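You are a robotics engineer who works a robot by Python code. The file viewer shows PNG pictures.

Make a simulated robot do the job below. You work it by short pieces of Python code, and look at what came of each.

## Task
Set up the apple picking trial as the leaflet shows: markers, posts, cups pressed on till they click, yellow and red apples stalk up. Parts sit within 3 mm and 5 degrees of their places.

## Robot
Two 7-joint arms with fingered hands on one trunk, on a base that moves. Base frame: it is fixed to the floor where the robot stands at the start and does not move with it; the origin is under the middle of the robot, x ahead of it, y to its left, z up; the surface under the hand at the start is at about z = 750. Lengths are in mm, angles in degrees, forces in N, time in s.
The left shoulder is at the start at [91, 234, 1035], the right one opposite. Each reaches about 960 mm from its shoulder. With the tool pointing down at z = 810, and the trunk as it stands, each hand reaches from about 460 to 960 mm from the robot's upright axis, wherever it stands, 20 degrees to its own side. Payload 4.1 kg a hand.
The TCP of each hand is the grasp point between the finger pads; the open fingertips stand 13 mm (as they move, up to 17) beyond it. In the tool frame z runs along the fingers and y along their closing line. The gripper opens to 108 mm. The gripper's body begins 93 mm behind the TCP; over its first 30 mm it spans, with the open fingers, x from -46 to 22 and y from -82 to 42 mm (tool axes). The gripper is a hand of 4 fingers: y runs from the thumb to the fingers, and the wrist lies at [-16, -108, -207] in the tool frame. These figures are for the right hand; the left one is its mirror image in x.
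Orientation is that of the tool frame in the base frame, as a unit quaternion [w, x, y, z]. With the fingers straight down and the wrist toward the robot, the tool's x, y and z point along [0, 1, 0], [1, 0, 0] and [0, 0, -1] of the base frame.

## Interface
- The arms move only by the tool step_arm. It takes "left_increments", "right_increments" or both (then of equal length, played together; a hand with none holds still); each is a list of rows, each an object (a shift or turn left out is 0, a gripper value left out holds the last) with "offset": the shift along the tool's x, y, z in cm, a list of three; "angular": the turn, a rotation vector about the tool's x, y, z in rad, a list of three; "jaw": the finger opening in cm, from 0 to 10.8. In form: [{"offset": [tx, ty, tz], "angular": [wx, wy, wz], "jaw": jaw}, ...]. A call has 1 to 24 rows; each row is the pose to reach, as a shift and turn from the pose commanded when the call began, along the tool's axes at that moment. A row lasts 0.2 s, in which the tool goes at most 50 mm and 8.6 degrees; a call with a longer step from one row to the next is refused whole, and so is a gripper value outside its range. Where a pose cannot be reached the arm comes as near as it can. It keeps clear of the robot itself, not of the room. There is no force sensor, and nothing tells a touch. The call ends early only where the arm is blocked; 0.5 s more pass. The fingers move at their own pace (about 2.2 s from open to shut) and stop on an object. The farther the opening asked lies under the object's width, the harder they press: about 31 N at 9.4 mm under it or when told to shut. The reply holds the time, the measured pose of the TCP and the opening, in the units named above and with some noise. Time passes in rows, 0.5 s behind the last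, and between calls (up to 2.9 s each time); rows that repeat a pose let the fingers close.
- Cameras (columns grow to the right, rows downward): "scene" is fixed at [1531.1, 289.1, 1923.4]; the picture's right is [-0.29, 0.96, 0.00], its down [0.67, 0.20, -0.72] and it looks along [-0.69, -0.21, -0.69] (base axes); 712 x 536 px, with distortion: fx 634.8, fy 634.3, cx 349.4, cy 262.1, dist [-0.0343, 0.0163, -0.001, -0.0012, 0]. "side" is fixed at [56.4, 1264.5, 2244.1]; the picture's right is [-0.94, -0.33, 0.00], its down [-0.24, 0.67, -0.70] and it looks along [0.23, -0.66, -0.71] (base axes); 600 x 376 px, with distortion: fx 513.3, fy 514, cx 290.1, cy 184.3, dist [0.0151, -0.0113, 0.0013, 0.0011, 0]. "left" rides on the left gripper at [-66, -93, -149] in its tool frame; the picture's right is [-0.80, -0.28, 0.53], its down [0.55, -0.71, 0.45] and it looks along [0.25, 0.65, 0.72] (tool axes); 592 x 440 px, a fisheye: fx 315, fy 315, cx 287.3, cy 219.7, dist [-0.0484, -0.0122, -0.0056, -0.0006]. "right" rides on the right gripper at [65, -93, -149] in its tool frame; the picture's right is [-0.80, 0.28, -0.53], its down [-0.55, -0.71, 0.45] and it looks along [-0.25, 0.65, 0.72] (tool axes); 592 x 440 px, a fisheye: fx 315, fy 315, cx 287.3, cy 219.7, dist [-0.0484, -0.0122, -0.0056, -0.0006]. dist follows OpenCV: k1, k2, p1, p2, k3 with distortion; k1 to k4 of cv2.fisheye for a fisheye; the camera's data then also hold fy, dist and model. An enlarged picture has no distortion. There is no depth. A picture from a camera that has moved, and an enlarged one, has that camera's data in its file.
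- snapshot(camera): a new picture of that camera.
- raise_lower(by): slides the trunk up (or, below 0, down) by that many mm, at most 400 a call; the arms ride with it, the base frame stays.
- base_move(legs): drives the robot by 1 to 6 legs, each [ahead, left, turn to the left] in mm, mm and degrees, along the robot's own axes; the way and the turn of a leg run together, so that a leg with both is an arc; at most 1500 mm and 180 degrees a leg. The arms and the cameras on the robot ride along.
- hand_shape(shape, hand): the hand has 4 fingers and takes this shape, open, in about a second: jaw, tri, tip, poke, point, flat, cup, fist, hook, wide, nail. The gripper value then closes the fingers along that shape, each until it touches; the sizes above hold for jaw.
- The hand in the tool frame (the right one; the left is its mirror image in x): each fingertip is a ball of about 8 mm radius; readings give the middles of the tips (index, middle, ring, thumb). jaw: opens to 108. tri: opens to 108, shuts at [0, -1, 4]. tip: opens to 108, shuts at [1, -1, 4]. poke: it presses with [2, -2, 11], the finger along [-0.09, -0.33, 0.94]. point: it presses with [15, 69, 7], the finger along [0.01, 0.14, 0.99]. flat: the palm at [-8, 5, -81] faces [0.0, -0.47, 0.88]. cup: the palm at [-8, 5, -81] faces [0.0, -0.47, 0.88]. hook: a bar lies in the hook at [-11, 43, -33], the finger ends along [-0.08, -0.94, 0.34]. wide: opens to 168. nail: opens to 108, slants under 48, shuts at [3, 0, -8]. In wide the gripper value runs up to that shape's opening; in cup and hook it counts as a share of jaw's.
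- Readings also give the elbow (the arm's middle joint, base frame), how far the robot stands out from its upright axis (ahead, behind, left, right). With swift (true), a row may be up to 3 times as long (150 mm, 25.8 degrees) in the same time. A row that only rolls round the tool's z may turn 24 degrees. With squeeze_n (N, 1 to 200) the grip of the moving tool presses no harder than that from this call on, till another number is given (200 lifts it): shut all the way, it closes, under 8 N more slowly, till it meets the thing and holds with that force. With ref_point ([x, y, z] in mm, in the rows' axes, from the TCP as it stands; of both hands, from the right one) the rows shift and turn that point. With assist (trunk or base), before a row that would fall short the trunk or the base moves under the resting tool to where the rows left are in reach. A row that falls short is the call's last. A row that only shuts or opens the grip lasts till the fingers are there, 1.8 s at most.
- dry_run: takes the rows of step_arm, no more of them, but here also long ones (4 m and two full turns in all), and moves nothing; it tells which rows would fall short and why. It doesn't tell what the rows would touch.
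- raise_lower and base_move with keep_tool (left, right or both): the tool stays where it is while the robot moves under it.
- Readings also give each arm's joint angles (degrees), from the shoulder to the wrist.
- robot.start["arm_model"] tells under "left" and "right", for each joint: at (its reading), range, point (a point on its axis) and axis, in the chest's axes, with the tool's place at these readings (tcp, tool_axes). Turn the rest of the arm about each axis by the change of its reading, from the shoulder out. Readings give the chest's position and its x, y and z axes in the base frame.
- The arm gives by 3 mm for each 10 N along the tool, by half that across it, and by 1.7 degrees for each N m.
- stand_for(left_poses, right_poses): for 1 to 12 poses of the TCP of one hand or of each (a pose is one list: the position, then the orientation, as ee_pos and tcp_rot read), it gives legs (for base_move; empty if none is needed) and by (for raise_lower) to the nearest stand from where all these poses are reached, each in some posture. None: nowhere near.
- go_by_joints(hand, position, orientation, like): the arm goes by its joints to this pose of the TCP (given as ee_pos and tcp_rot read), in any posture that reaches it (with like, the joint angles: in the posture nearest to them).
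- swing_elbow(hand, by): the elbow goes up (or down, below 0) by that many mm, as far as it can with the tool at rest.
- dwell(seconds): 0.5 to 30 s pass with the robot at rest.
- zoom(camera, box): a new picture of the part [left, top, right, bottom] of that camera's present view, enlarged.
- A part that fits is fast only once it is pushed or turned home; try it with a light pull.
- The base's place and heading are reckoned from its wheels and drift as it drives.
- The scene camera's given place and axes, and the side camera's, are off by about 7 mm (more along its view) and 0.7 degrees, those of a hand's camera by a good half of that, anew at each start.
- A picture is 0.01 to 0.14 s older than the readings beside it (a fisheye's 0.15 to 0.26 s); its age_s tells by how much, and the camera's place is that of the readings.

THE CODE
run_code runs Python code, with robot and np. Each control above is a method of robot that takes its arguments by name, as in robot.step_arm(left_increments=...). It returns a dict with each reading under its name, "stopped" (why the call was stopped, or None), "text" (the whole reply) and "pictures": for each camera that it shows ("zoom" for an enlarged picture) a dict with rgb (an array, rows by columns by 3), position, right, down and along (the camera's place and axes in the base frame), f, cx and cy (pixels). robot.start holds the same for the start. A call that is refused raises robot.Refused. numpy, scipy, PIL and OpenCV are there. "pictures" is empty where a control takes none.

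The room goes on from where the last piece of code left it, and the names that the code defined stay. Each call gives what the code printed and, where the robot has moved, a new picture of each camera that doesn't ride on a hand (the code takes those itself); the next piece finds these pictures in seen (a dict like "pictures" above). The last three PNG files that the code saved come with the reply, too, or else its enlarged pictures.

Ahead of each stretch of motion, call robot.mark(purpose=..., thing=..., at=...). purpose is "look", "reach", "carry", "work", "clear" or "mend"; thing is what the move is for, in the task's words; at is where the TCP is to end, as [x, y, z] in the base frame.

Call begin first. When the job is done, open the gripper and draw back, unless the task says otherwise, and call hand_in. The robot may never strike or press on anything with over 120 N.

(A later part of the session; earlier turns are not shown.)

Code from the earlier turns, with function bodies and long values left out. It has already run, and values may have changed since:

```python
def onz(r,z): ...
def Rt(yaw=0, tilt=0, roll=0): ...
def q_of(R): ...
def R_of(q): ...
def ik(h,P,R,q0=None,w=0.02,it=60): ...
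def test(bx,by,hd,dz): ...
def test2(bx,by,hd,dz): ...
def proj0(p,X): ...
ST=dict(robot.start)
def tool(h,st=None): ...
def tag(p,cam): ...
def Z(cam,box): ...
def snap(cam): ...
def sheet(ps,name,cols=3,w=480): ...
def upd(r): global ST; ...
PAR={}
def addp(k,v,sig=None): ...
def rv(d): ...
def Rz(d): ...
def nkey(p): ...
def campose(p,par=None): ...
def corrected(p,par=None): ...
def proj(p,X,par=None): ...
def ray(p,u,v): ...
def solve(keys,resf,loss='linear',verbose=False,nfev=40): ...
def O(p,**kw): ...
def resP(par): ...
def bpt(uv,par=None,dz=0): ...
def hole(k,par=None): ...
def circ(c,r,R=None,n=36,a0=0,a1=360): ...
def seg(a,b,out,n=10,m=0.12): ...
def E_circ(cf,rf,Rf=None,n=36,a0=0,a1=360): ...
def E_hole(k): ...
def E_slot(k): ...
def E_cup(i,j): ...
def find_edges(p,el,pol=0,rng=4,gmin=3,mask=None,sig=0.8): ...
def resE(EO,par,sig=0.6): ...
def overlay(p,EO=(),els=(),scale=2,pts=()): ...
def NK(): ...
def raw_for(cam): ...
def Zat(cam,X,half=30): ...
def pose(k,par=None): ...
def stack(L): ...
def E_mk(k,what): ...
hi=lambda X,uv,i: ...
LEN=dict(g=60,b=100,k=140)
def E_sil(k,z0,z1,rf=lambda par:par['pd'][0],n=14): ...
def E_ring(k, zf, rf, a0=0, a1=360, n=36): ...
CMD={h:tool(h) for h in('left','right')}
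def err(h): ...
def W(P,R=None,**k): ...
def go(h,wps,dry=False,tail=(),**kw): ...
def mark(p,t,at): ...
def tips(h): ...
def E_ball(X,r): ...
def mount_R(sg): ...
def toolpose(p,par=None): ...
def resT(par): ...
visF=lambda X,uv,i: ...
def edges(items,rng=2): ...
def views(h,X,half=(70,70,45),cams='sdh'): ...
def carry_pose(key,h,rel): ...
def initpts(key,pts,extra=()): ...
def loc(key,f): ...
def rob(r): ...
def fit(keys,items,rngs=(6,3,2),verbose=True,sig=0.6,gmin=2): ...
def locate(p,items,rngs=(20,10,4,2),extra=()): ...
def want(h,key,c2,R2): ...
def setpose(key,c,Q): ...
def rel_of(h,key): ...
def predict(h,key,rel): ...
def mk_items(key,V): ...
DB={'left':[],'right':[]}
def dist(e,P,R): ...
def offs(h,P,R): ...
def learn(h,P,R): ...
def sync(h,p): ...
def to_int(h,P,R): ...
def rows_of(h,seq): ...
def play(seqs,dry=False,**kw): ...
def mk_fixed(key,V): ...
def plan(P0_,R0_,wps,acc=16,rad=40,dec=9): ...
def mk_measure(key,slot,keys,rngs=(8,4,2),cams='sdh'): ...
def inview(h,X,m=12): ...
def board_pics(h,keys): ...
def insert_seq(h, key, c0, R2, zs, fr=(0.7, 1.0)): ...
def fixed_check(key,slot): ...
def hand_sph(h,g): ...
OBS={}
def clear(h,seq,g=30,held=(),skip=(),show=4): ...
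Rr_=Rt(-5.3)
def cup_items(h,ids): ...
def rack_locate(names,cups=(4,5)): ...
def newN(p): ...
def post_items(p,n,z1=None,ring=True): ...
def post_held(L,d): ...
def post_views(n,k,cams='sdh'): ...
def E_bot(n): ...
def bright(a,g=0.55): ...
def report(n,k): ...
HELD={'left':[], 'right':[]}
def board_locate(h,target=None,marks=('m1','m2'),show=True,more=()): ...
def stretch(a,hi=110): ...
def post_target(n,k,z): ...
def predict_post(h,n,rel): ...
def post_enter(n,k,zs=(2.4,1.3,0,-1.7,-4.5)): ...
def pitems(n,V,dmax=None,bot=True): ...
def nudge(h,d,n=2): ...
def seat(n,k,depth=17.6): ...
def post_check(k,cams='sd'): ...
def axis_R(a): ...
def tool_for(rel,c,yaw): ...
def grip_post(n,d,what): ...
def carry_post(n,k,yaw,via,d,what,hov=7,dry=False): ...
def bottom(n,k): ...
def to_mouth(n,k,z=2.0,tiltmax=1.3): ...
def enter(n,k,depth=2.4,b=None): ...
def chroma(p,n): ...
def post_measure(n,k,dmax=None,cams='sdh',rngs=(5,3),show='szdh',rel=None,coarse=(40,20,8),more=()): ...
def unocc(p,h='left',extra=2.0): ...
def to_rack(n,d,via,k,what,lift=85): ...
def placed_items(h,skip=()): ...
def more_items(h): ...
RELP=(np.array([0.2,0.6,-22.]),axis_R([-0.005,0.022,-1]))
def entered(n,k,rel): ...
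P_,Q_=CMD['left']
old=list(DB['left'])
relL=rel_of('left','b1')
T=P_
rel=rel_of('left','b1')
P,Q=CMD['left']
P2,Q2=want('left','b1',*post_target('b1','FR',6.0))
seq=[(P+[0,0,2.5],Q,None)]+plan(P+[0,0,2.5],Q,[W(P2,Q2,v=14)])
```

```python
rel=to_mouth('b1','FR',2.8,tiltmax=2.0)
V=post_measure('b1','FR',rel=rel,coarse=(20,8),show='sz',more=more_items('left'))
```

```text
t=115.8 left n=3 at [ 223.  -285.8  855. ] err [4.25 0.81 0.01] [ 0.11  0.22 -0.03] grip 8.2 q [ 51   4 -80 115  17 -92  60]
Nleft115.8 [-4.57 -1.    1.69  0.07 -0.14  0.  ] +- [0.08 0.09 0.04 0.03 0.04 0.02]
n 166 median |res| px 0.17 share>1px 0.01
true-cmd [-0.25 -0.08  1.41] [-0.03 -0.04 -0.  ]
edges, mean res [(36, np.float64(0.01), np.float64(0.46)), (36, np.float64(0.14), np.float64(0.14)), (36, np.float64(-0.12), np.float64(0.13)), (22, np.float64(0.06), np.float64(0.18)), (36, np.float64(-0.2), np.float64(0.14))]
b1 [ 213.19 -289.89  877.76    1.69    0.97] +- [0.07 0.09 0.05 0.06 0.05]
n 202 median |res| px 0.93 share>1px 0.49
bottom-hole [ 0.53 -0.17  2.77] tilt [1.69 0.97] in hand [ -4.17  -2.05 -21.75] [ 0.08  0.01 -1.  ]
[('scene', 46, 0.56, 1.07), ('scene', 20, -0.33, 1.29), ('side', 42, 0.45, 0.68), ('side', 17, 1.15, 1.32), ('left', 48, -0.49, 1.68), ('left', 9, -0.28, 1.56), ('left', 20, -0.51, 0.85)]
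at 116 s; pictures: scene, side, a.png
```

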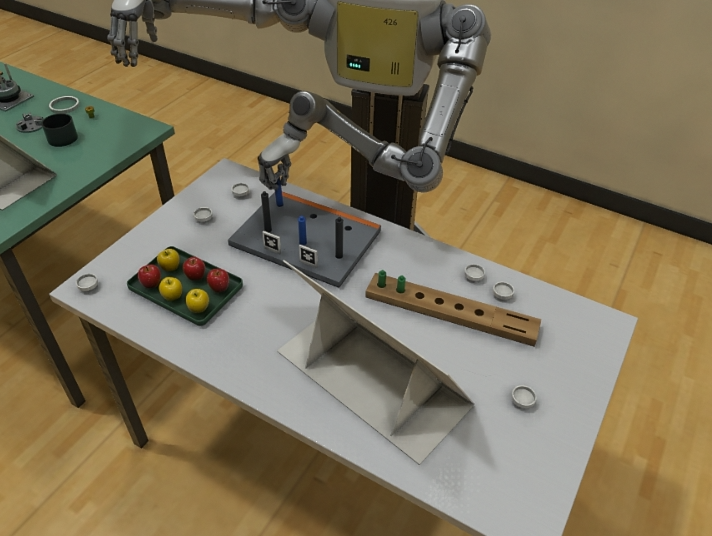

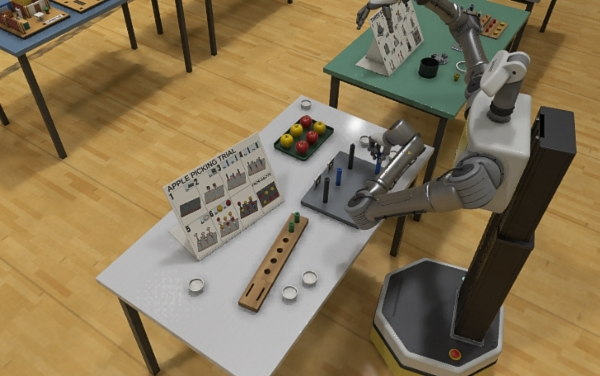

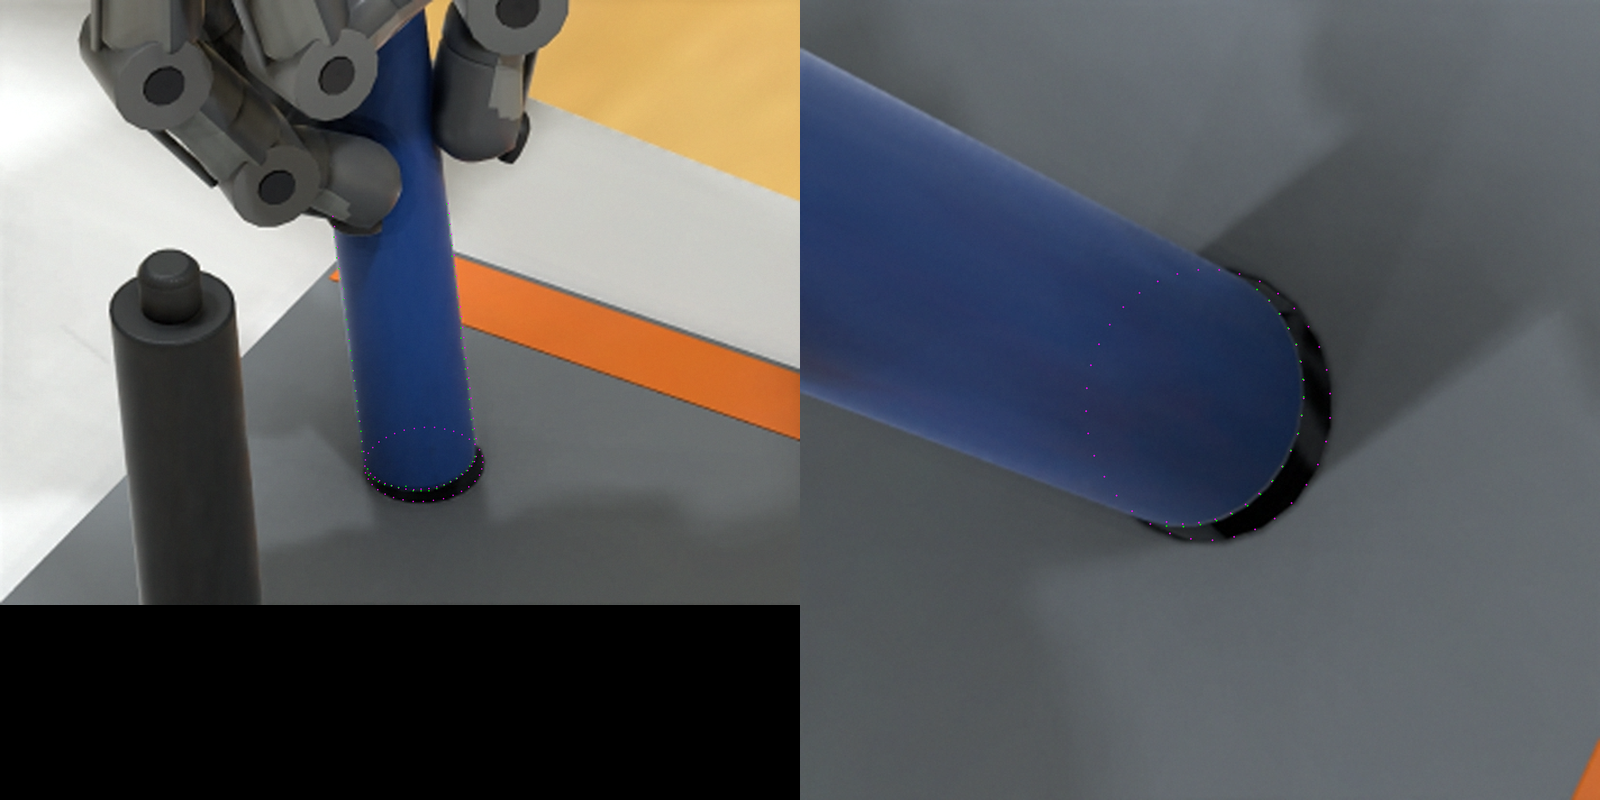

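```python
mark('carry','blue post',CMD['left'][0]-[0,0,20])
enter('b1','FR',b=[0.45,-0.25,2.7],depth=2.2)
```

```text
t=117.0 left n=5 at [ 220.4 -285.8  850.4] err [ 2.35  0.64 -1.1 ] [0.07 0.11 0.07] grip 8.2 q [ 50   5 -80 114  17 -92  60]
Nleft117.0 [-3.37 -1.68  1.39 -0.03 -0.09 -0.06] +- [0.07 0.09 0.04 0.03 0.04 0.02]
n 166 median |res| px 0.15 share>1px 0.0
true-cmd [ 1.08 -0.22  0.09] [0.03 0.05 0.04]
edges, mean res [(36, np.float64(0.0), np.float64(0.4)), (36, np.float64(0.08), np.float64(0.11)), (36, np.float64(-0.16), np.float64(0.13)), (22, np.float64(0.39), np.float64(0.15)), (36, np.float64(0.1), np.float64(0.14))]
at 117 s; pictures: scene, side, a.png
```

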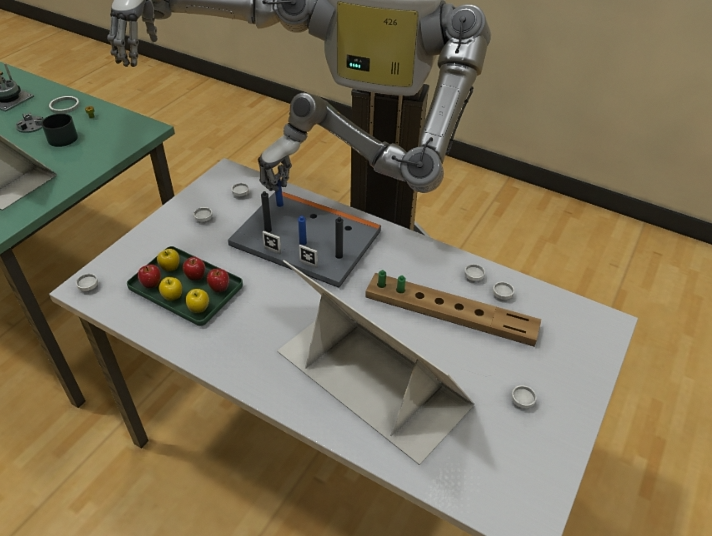

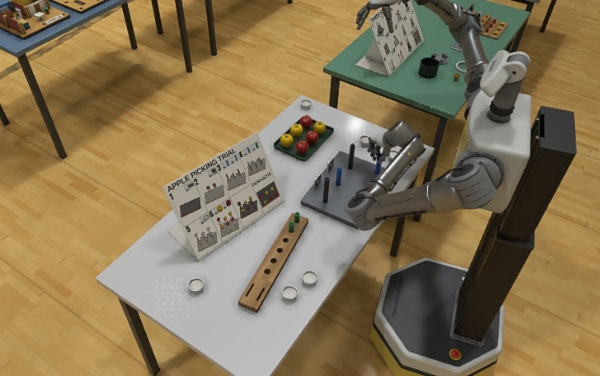

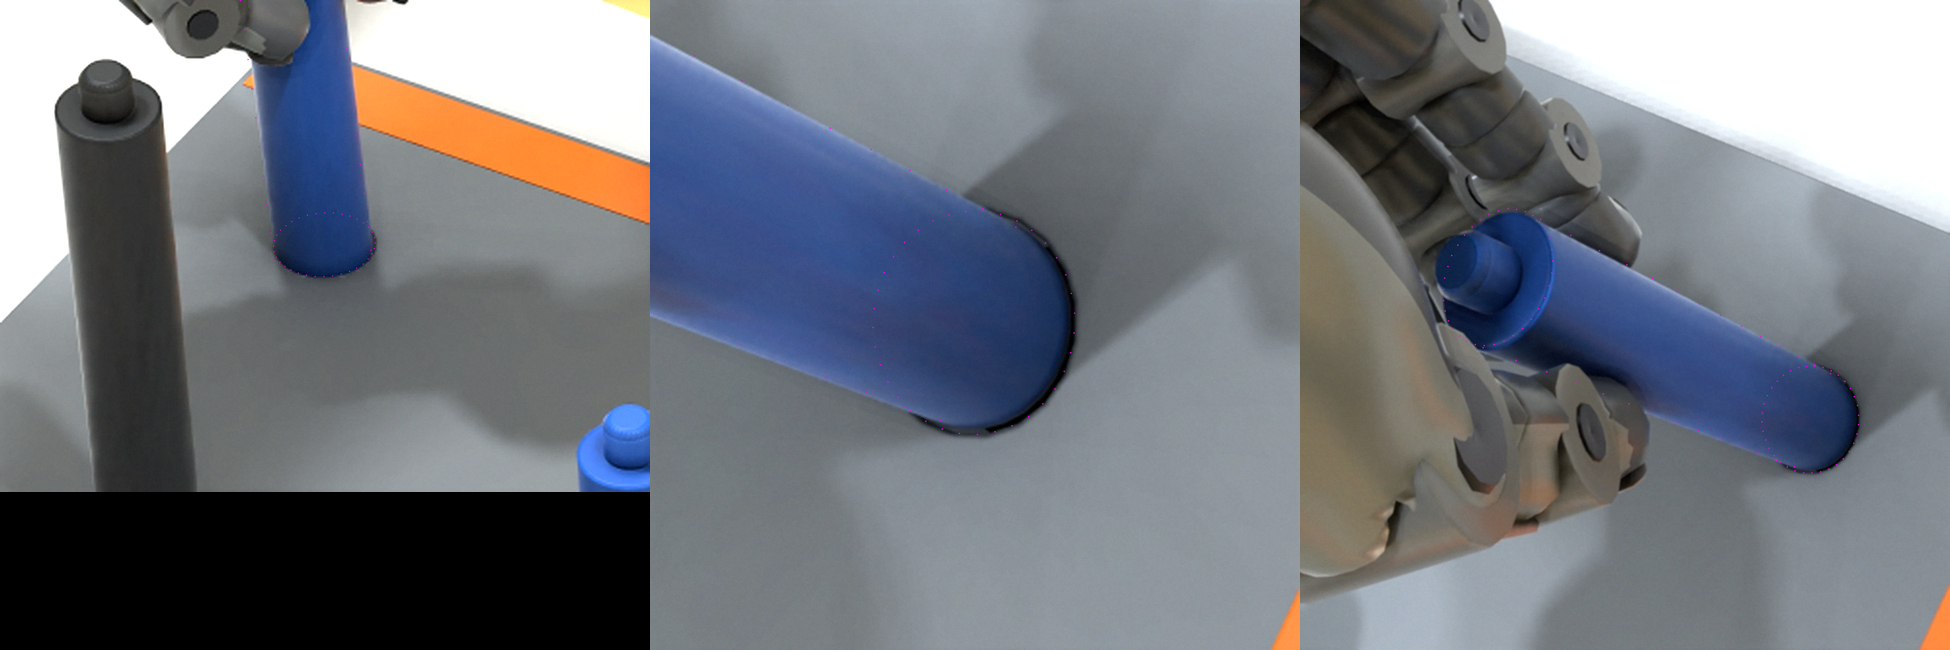

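```python
seat('b1','FR',17.3)
def to_rack(n,d,via,k,what,lift=85):
    P,Q=CMD['left']; G=PAR[n][:3]+Rr_@[0,-0.8,0]+[0,0,-d]
    seq=[(P,Q,3.8)]+plan(P,Q,[W(P+[0,0,lift],v=30,r=35,jaw=3.8)]+via+[W(G+[0,0,d+70],Rr_,r=35,jaw=3.8),W(G+[0,0,d+26],v=30)])
    seq+=[seq[-1]]
    assert clear('left',seq,38,skip=[k])>8
    mark('reach',what,G); play({'left':seq})
to_rack('g2',14,[W([262,-50,925],Rt(-30),r=70),W([380,95,915],Rt(-12),r=40)],'FR','green post',lift=85)
post_check('FR'); rack_locate(['g2','g1'])
```

```text
t=118.1 left n=4 at [ 220.1 -284.   834.6] err [ 3.47  0.19 -1.79] [0.36 0.26 0.07] grip 8.5 q [ 49   6 -83 114  14 -89  62]
21 rows, clearance [('g2', (13.5, 0)), ('g1', (32.2, 0)), ('BL', (37.9, 6)), ('BR', (41.2, 12))]
t=123.7 left n=21 at [443.3 120.9 839.5] err [ 1.14  1.09 -2.7 ] [0.34 0.31 0.03] grip 36.8 q [ 38  51 -56 116  26 -72  64]
FR top-hole [-0.34  0.62 81.52] tilt [-0.06  0.13] [28, 35, 28, 34]
Nleft123.7 [-2.6  -2.52  1.8   0.23 -0.38  0.08] +- [0.12 0.04 0.08 0.07 0.2  0.06]
n 126 median |res| px 0.31 share>1px 0.19
true-cmd [-0.17 -0.04 -0.91] [ 0.58 -0.17  0.18]
at 124 s; pictures: scene, side, a.png, b.png
```

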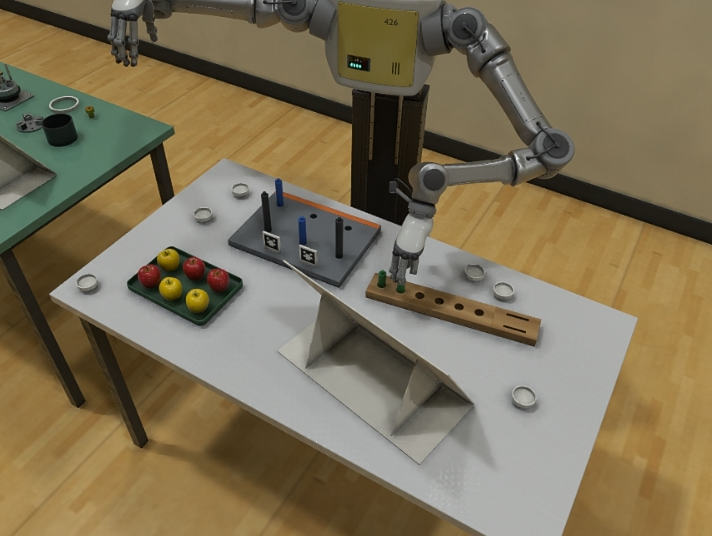

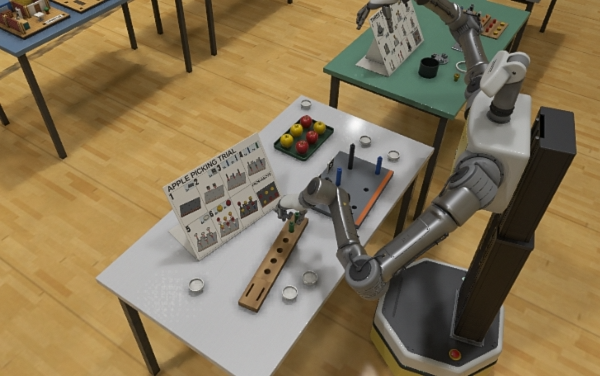

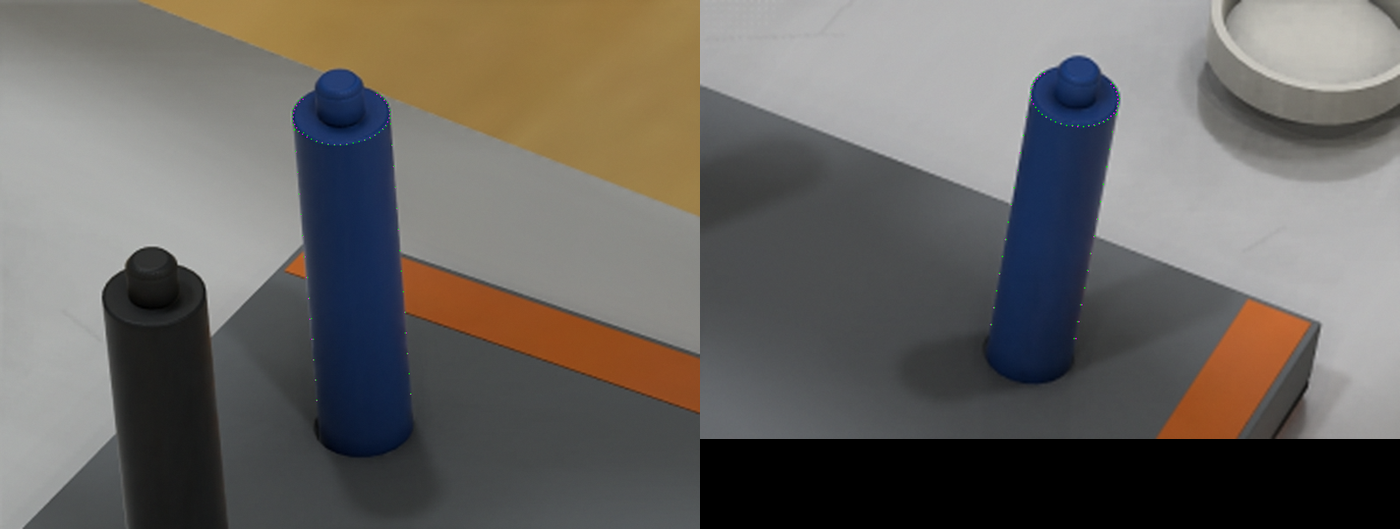

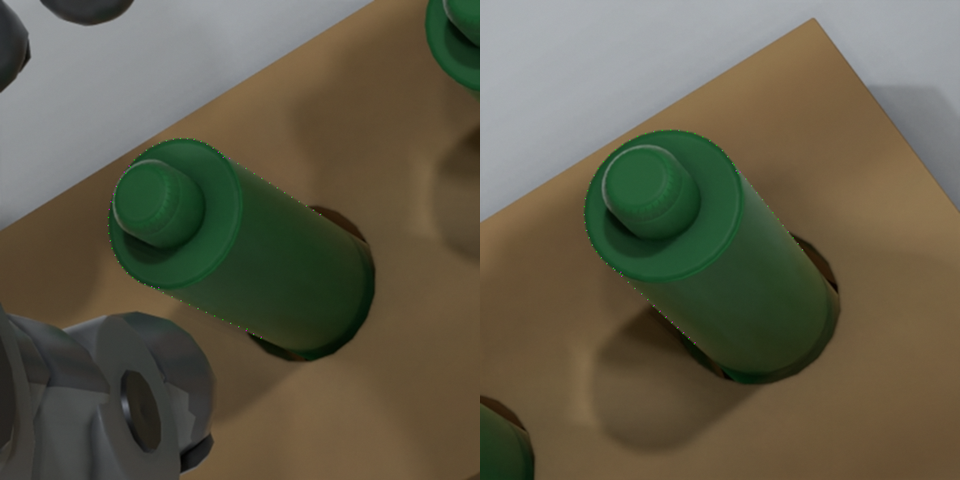

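```python
def grip_post(n,d,what,sq=11):
    G=PAR[n][:3]+Rr_@[-0.4,-0.8,0]+[0,0,-d]; mark('reach',what,G)
    go('left',[W(G+[0,0,d+8],Rr_,v=16,r=8),W(G,v=12)],tail=[0],squeeze_n=sq); print(ST['left_fingertips'])
    assert 8<ST['left_grip_width']<19
    return G
def carry_post(n,k,yaw,via,d,what,hov=7,dry=False):
    P,Q=CMD['left']; L=LEN[n[0]]; rel=(np.array([RELP[0][0],RELP[0][1],-d-1.]),RELP[1]); Tg,Rp=tool_for(rel,hole(k)+[0,0,L+hov],yaw)
    wps=[W(P+[0,0,26],v=14,r=0)]+via+[W(Tg+[0,0,40],Rp,r=30),W(Tg,v=22)]
    seq=plan(P,Q,wps); seq.append(seq[-1]); assert clear('left',seq,14,post_held(L,d),skip=[n])>8
    if dry: return play({'left':seq},dry=True)
    mark('carry',what,Tg-[0,0,hov+18]); play({'left':seq}); del OBS[n]; HELD['left']=post_held(L,d); print(ST['left_fingertips'])
    return rel
G=grip_post('g2',14,'green post')
via=[W(G+[0,0,70],r=30),W([370,95,880],Rt(-14),r=40),W([262,-20,880],Rt(-35),r=60)]
carry_post('g2','FM',-45,via,14,'green post',dry=True)
rel=carry_post('g2','FM',-45,via,14,'green post')
def pitems(n,V,dmax=None,bot=True):
    L=PAR['L'+n[0]][0]; zb=PAR['board'][2]; up=lambda X,uv,i:X[2]>zb+1.5; its=[]; d=-rel_of('left',n)[0][2]; e=0 if n[0]!='g' else 8
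    if 's' in V: its+=[(V['s'],E_sil(n,-d-24+e,-L+2,n=20),0,up)]+([(V['s'],E_bot(n),0)] if bot else [])
    if 'd' in V: its+=[(V['d'],E_sil(n,-d-16+e,-L+2,n=20),0,up)]+([(V['d'],E_bot(n),0)] if bot else [])
    if 'h' in V: its+=[(V['h'],E_sil(n,-d-26+2*e,-L+2,n=20),0,up),(V['h'],E_ring(n,lambda par:-0.3,lambda par:par['pd'][0],-40,70,14),0)]
    if 'z' in V and bot: its+=[(V['z'],E_bot(n),0)]
    return its
V=post_measure('g2','FM',cams='sdh',rel=rel,more=more_items('left'))
```

```text
t=126.4 left n=6 at [444.7 120.2 801.7] err [ 2.57  0.78 -0.5 ] [-0.56  0.11  0.19] grip 9.6 q [ 34  49 -56 112  22 -68  64]
[[-10.5, 10.8, 4.9], [10.7, 11.8, 4.1], [27.4, -8.4, -62.6], [0.4, -16.5, 3.2]]
18 rows, clearance [('g1', (24.2, 0)), ('BL', (34.8, 7)), ('BM', (45.8, 12)), ('FR', (61.6, 2))]
18 rows; ['every row is in reach']
18 rows, clearance [('g1', (24.2, 0)), ('BL', (34.8, 7)), ('BM', (45.8, 12)), ('FR', (61.6, 2))]
t=130.5 left n=18 at [ 235.9 -177.   825.2] err [ 3.92  1.87 -1.84] [ 0.16 -0.06  0.29] grip 8.3 q [ 42  23 -79 127  13 -81  58]
[[-11.0, 9.2, 4.8], [8.7, 11.3, 4.4], [27.4, -4.7, -70.4], [0.5, -16.8, 3.7]]
Nleft130.5 [-3.42 -2.    0.82 -0.02 -0.23 -0.06] +- [0.02 0.02 0.03 0.01 0.01 0.01]
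n 258 median |res| px 0.19 share>1px 0.12
true-cmd [-0.71  0.84 -0.63] [-0.   -0.2   0.26]
edges, mean res [(36, np.float64(-0.01), np.float64(0.42)), (23, np.float64(0.13), np.float64(0.96)), (25, np.float64(-0.17), np.float64(0.36)), (28, np.float64(0.38), np.float64(0.97)), (21, np.float64(-0.65), np.float64(1.54)), (36, np.float64(0.21), np.float64(0.11)), (36, np.float64(0.0), np.float64(0.1)), (17, np.float64(0.22), np.float64(0.2)), (36, np.float64(0.03), np.float64(0.15))]
g2 [ 230.43 -175.94  841.86   -1.17   -1.85] +- [0.05 0.06 0.04 0.08 0.05]
n 150 median |res| px 0.46 share>1px 0.17
bottom-hole [-0.01  1.69  6.86] tilt [-1.17 -1.85] in hand [  0.84  -1.69 -15.5 ] [-0.01 -0.01 -1.  ]
[('scene', 32, 0.29, 0.85), ('scene', 20, -1.07, 0.93), ('side', 26, 0.02, 0.58), ('side', 20, -0.36, 0.84), ('left', 20, -0.24, 0.63), ('left', 12, -0.08, 0.93), ('left', 20, 0.5, 0.56)]
at 130 s; pictures: scene, side, a.png
```

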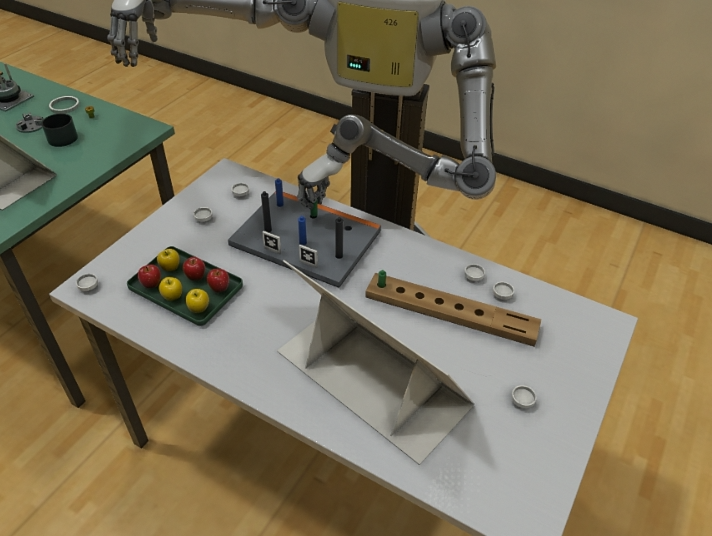

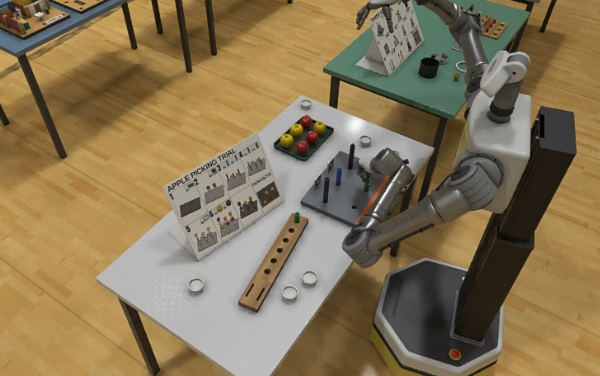

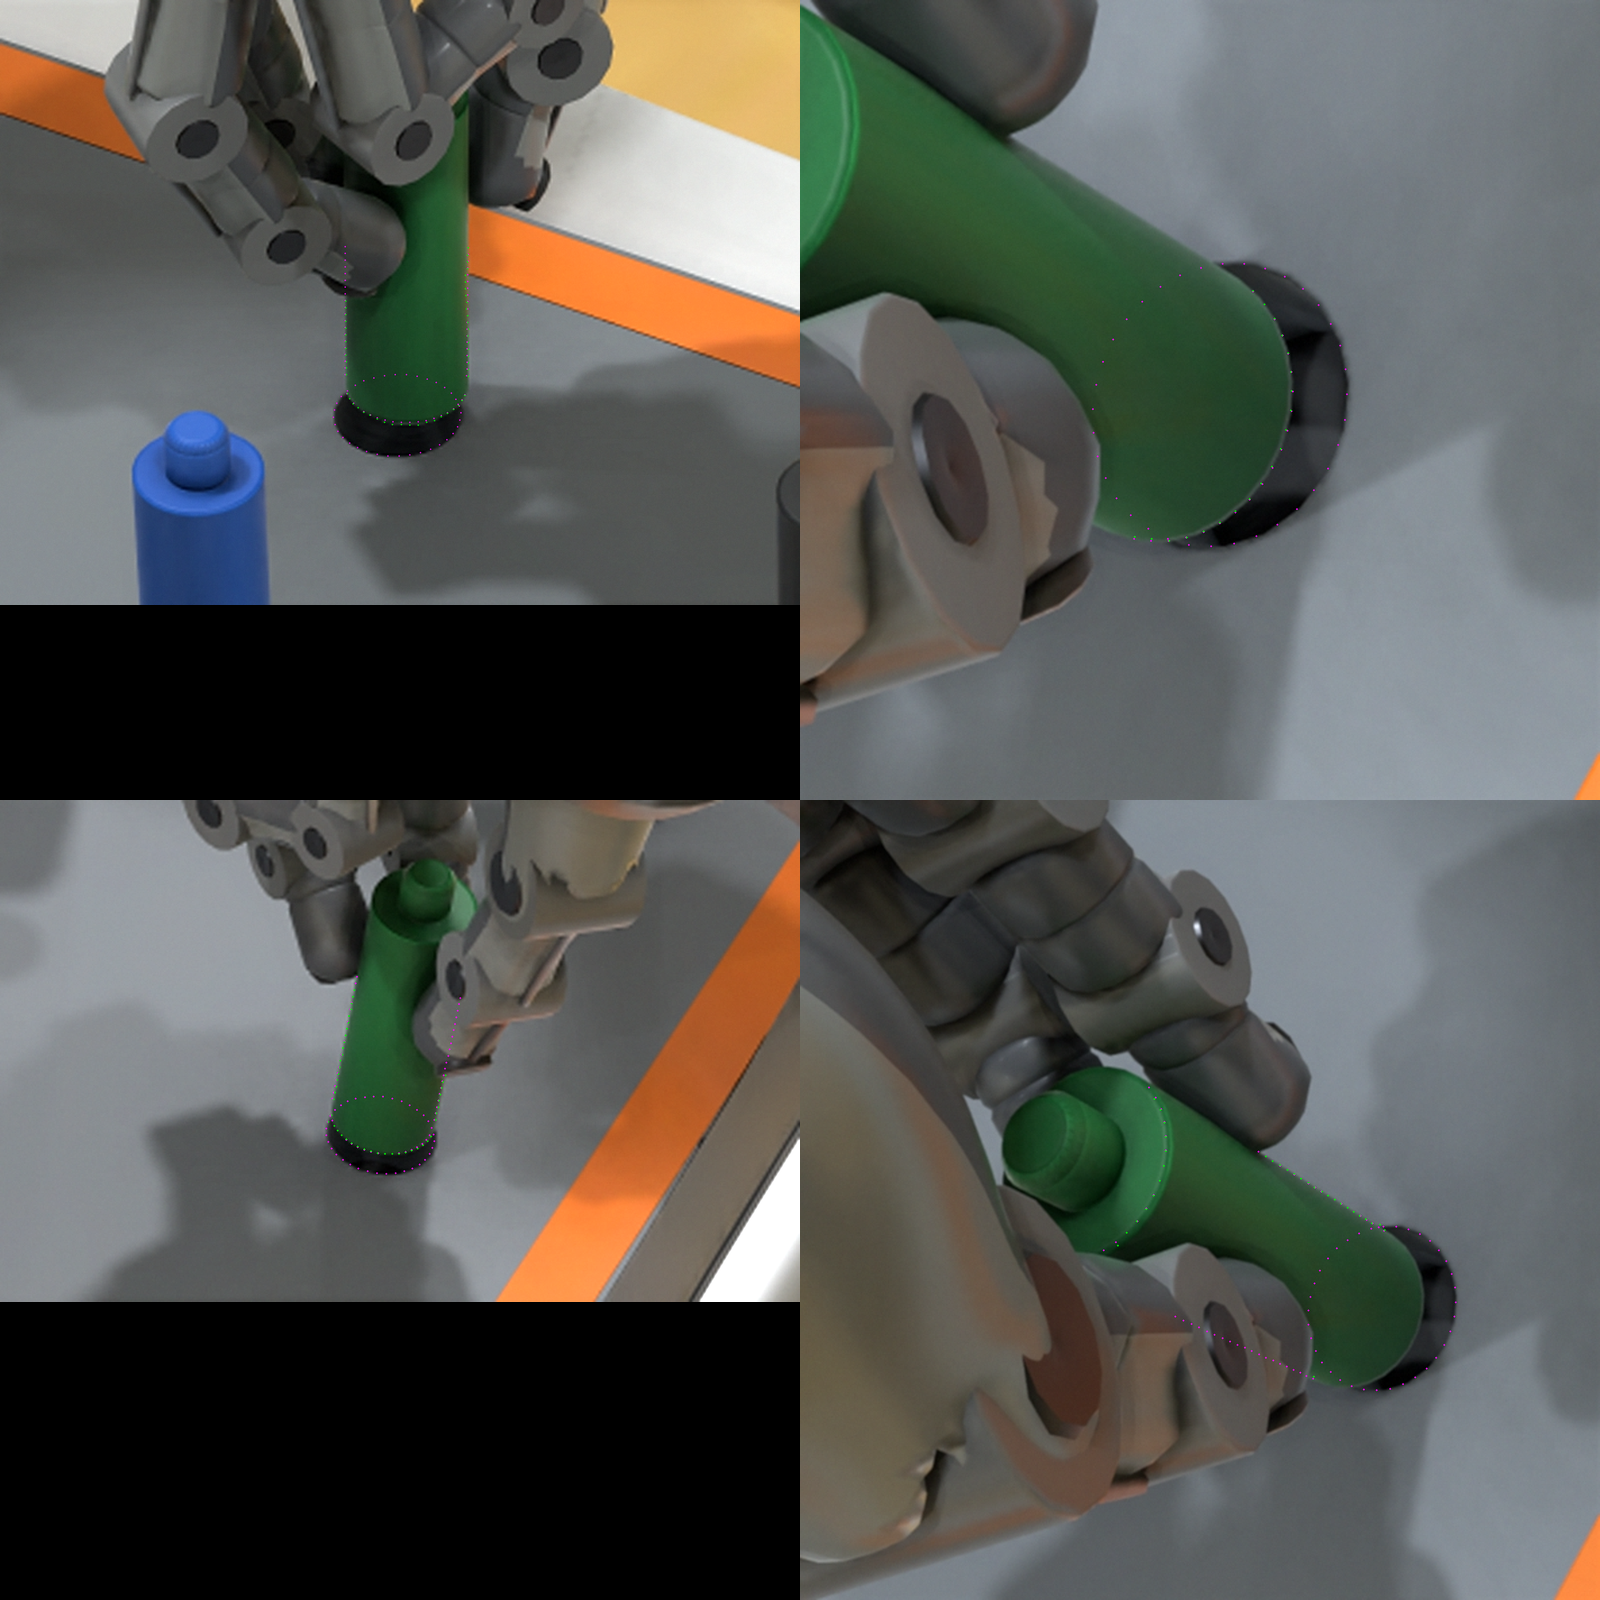

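```python
rel=to_mouth('g2','FM',3.0,tiltmax=1.5)
V=post_measure('g2','FM',rel=rel,coarse=(20,8),show='sz',more=more_items('left'))
```

```text
t=131.8 left n=4 at [ 236.3 -179.6  821.7] err [ 3.58  1.03 -0.84] [-0.07 -0.08  0.02] grip 8.3 q [ 43  23 -79 126  16 -82  58]
Nleft131.8 [-4.3  -1.99  3.   -0.07 -0.12 -0.02] +- [0.02 0.03 0.03 0.01 0.01 0.01]
n 255 median |res| px 0.19 share>1px 0.11
true-cmd [ 0.29 -0.54 -0.02] [-0.05 -0.18 -0.06]
edges, mean res [(36, np.float64(0.01), np.float64(0.46)), (21, np.float64(0.07), np.float64(1.02)), (27, np.float64(-0.49), np.float64(0.51)), (28, np.float64(0.37), np.float64(1.01)), (17, np.float64(-1.34), np.float64(1.2)), (36, np.float64(0.06), np.float64(0.09)), (36, np.float64(-0.1), np.float64(0.1)), (18, np.float64(0.07), np.float64(0.23)), (36, np.float64(-0.15), np.float64(0.15))]
g2 [ 232.86 -179.68  837.94    0.35    0.02] +- [0.05 0.06 0.04 0.07 0.05]
n 155 median |res| px 0.47 share>1px 0.14
bottom-hole [ 0.46 -0.46  2.9 ] tilt [0.35 0.02] in hand [  0.8   -1.31 -15.42] [-0.01 -0.01 -1.  ]
[('scene', 32, 0.29, 0.63), ('scene', 19, -0.83, 0.74), ('side', 30, -0.16, 0.55), ('side', 20, -0.08, 0.97), ('left', 22, -0.06, 0.85), ('left', 12, 0.03, 1.09), ('left', 20, 0.07, 0.51)]
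at 132 s; pictures: scene, side, a.png
```

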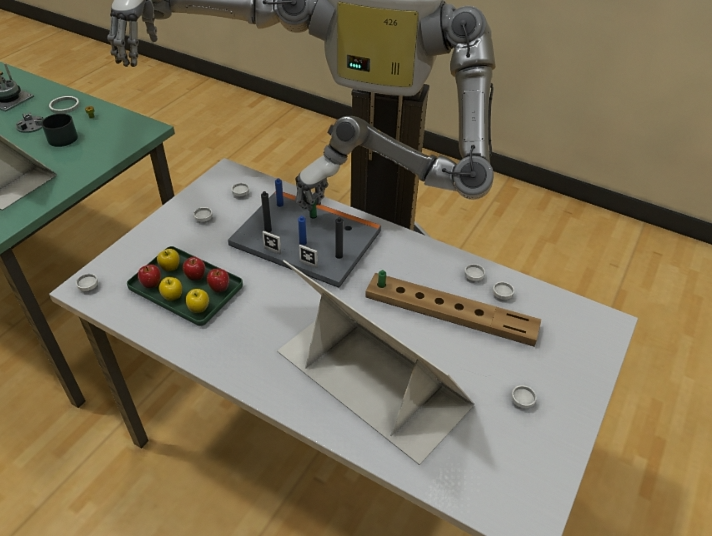

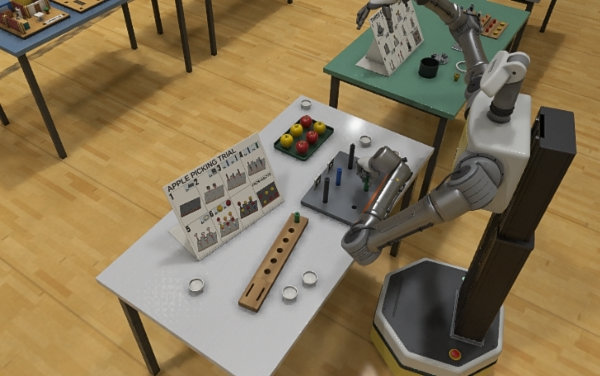

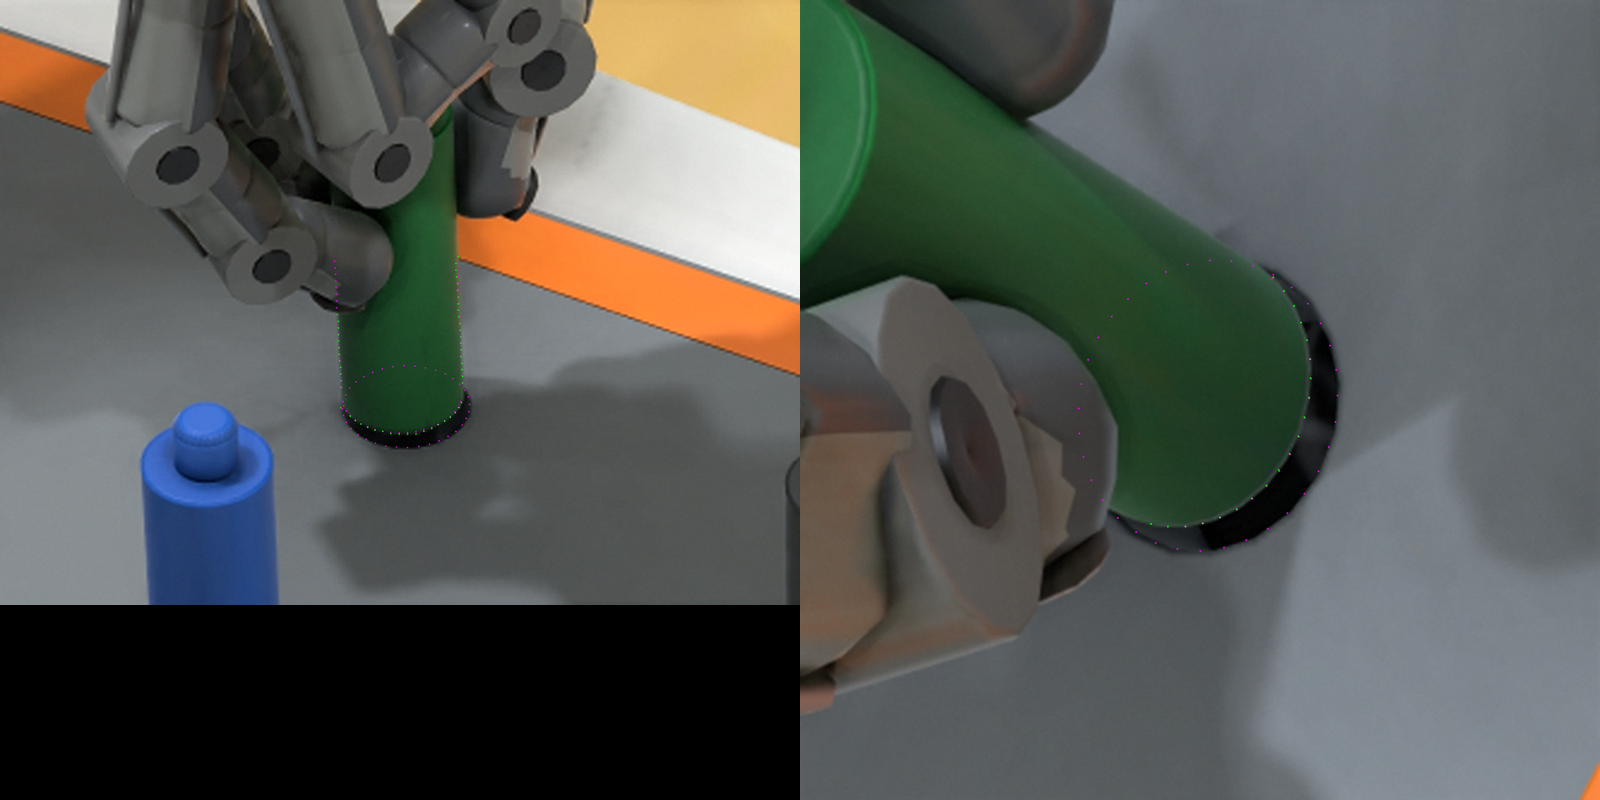

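```python
enter('g2','FM',b=[0.35,-0.35,2.9],depth=2.2)
```

```text
t=133.3 left n=5 at [ 235.4 -181.   816.4] err [ 2.74 -0.19 -1.02] [-0.02  0.09  0.08] grip 8.4 q [ 42  22 -79 125  15 -81  57]
Nleft133.3 [-3.42 -1.42  0.4  -0.01 -0.25  0.01] +- [0.02 0.02 0.03 0.01 0.01 0.01]
n 255 median |res| px 0.18 share>1px 0.11
true-cmd [ 0.18 -0.87  0.77] [0.03 0.01 0.03]
edges, mean res [(36, np.float64(-0.02), np.float64(0.45)), (23, np.float64(0.07), np.float64(1.0)), (25, np.float64(-0.34), np.float64(0.32)), (28, np.float64(0.42), np.float64(0.9)), (18, np.float64(-0.82), np.float64(1.49)), (36, np.float64(0.1), np.float64(0.09)), (36, np.float64(-0.09), np.float64(0.12)), (17, np.float64(0.15), np.float64(0.22)), (36, np.float64(0.0), np.float64(0.15))]
at 133 s; pictures: scene, side, a.png
```

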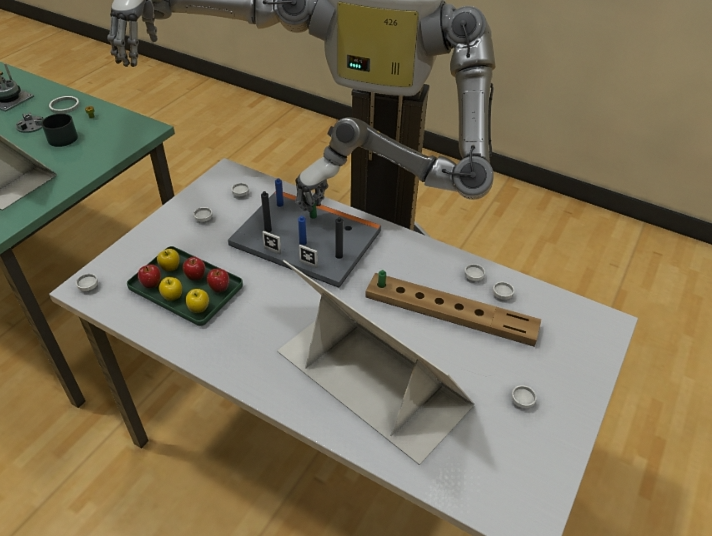

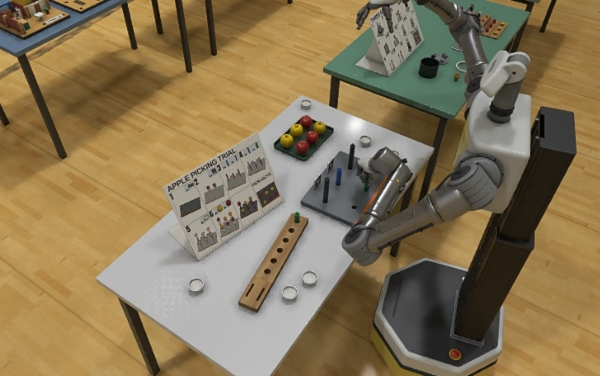

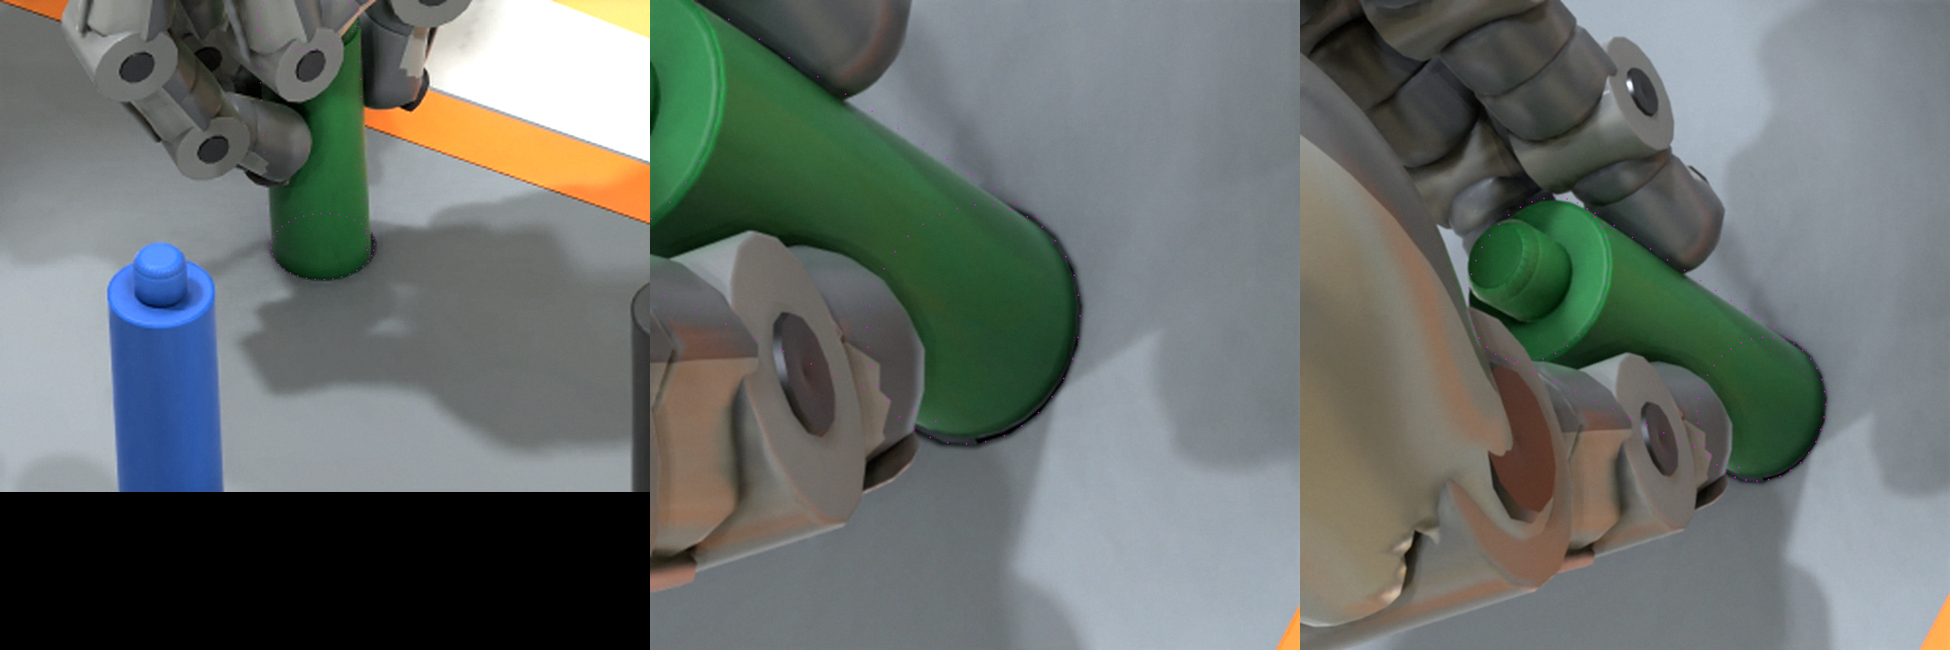

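```python
seat('g2','FM',17.5)
to_rack('g1',14,[W([270,-20,890],Rt(-35),r=60),W([375,60,900],Rt(-14),r=35)],'FM','green post',lift=75)
post_check('FM')
c=PAR['g1'][:3]; p=Zat('left',[c,np.r_[c[:2],780]],24)
board_locate('left',None,more=post_items(p,'g1')+placed_items('left'))
```

```text
t=134.6 left n=4 at [ 234.7 -178.7  802.5] err [2.17 1.74 0.37] [0.32 0.12 0.06] grip 8.3 q [ 41  23 -80 124  14 -79  57]
17 rows, clearance [('g1', (13.9, 0)), ('BL', (25.3, 7)), ('BM', (43.3, 12)), ('FR', (59.4, 2))]
t=139.1 left n=17 at [438.8  72.3 842.5] err [1.2  2.28 0.3 ] [-0.4   0.1  -0.05] grip 38.2 q [ 39  45 -57 116  24 -77  66]
FM top-hole [-0.17  0.05 42.01] tilt [0.12 0.56] [28, 33, 28, 34]
Nleft139.1 [-1.26 -2.21  3.1   0.14 -0.15 -0.12] +- [0.04 0.04 0.05 0.03 0.04 0.02]
n 163 median |res| px 0.34 share>1px 0.18
true-cmd [-1.    1.22  2.08] [-0.17  0.09 -0.27]
edges, mean res [(66, np.float64(-0.32), np.float64(0.44)), (13, np.float64(0.15), np.float64(0.41)), (25, np.float64(0.34), np.float64(1.23)), (28, np.float64(-0.03), np.float64(0.67)), (31, np.float64(-0.66), np.float64(1.29))]
at 139 s; pictures: scene, side, a.png, b.png
```

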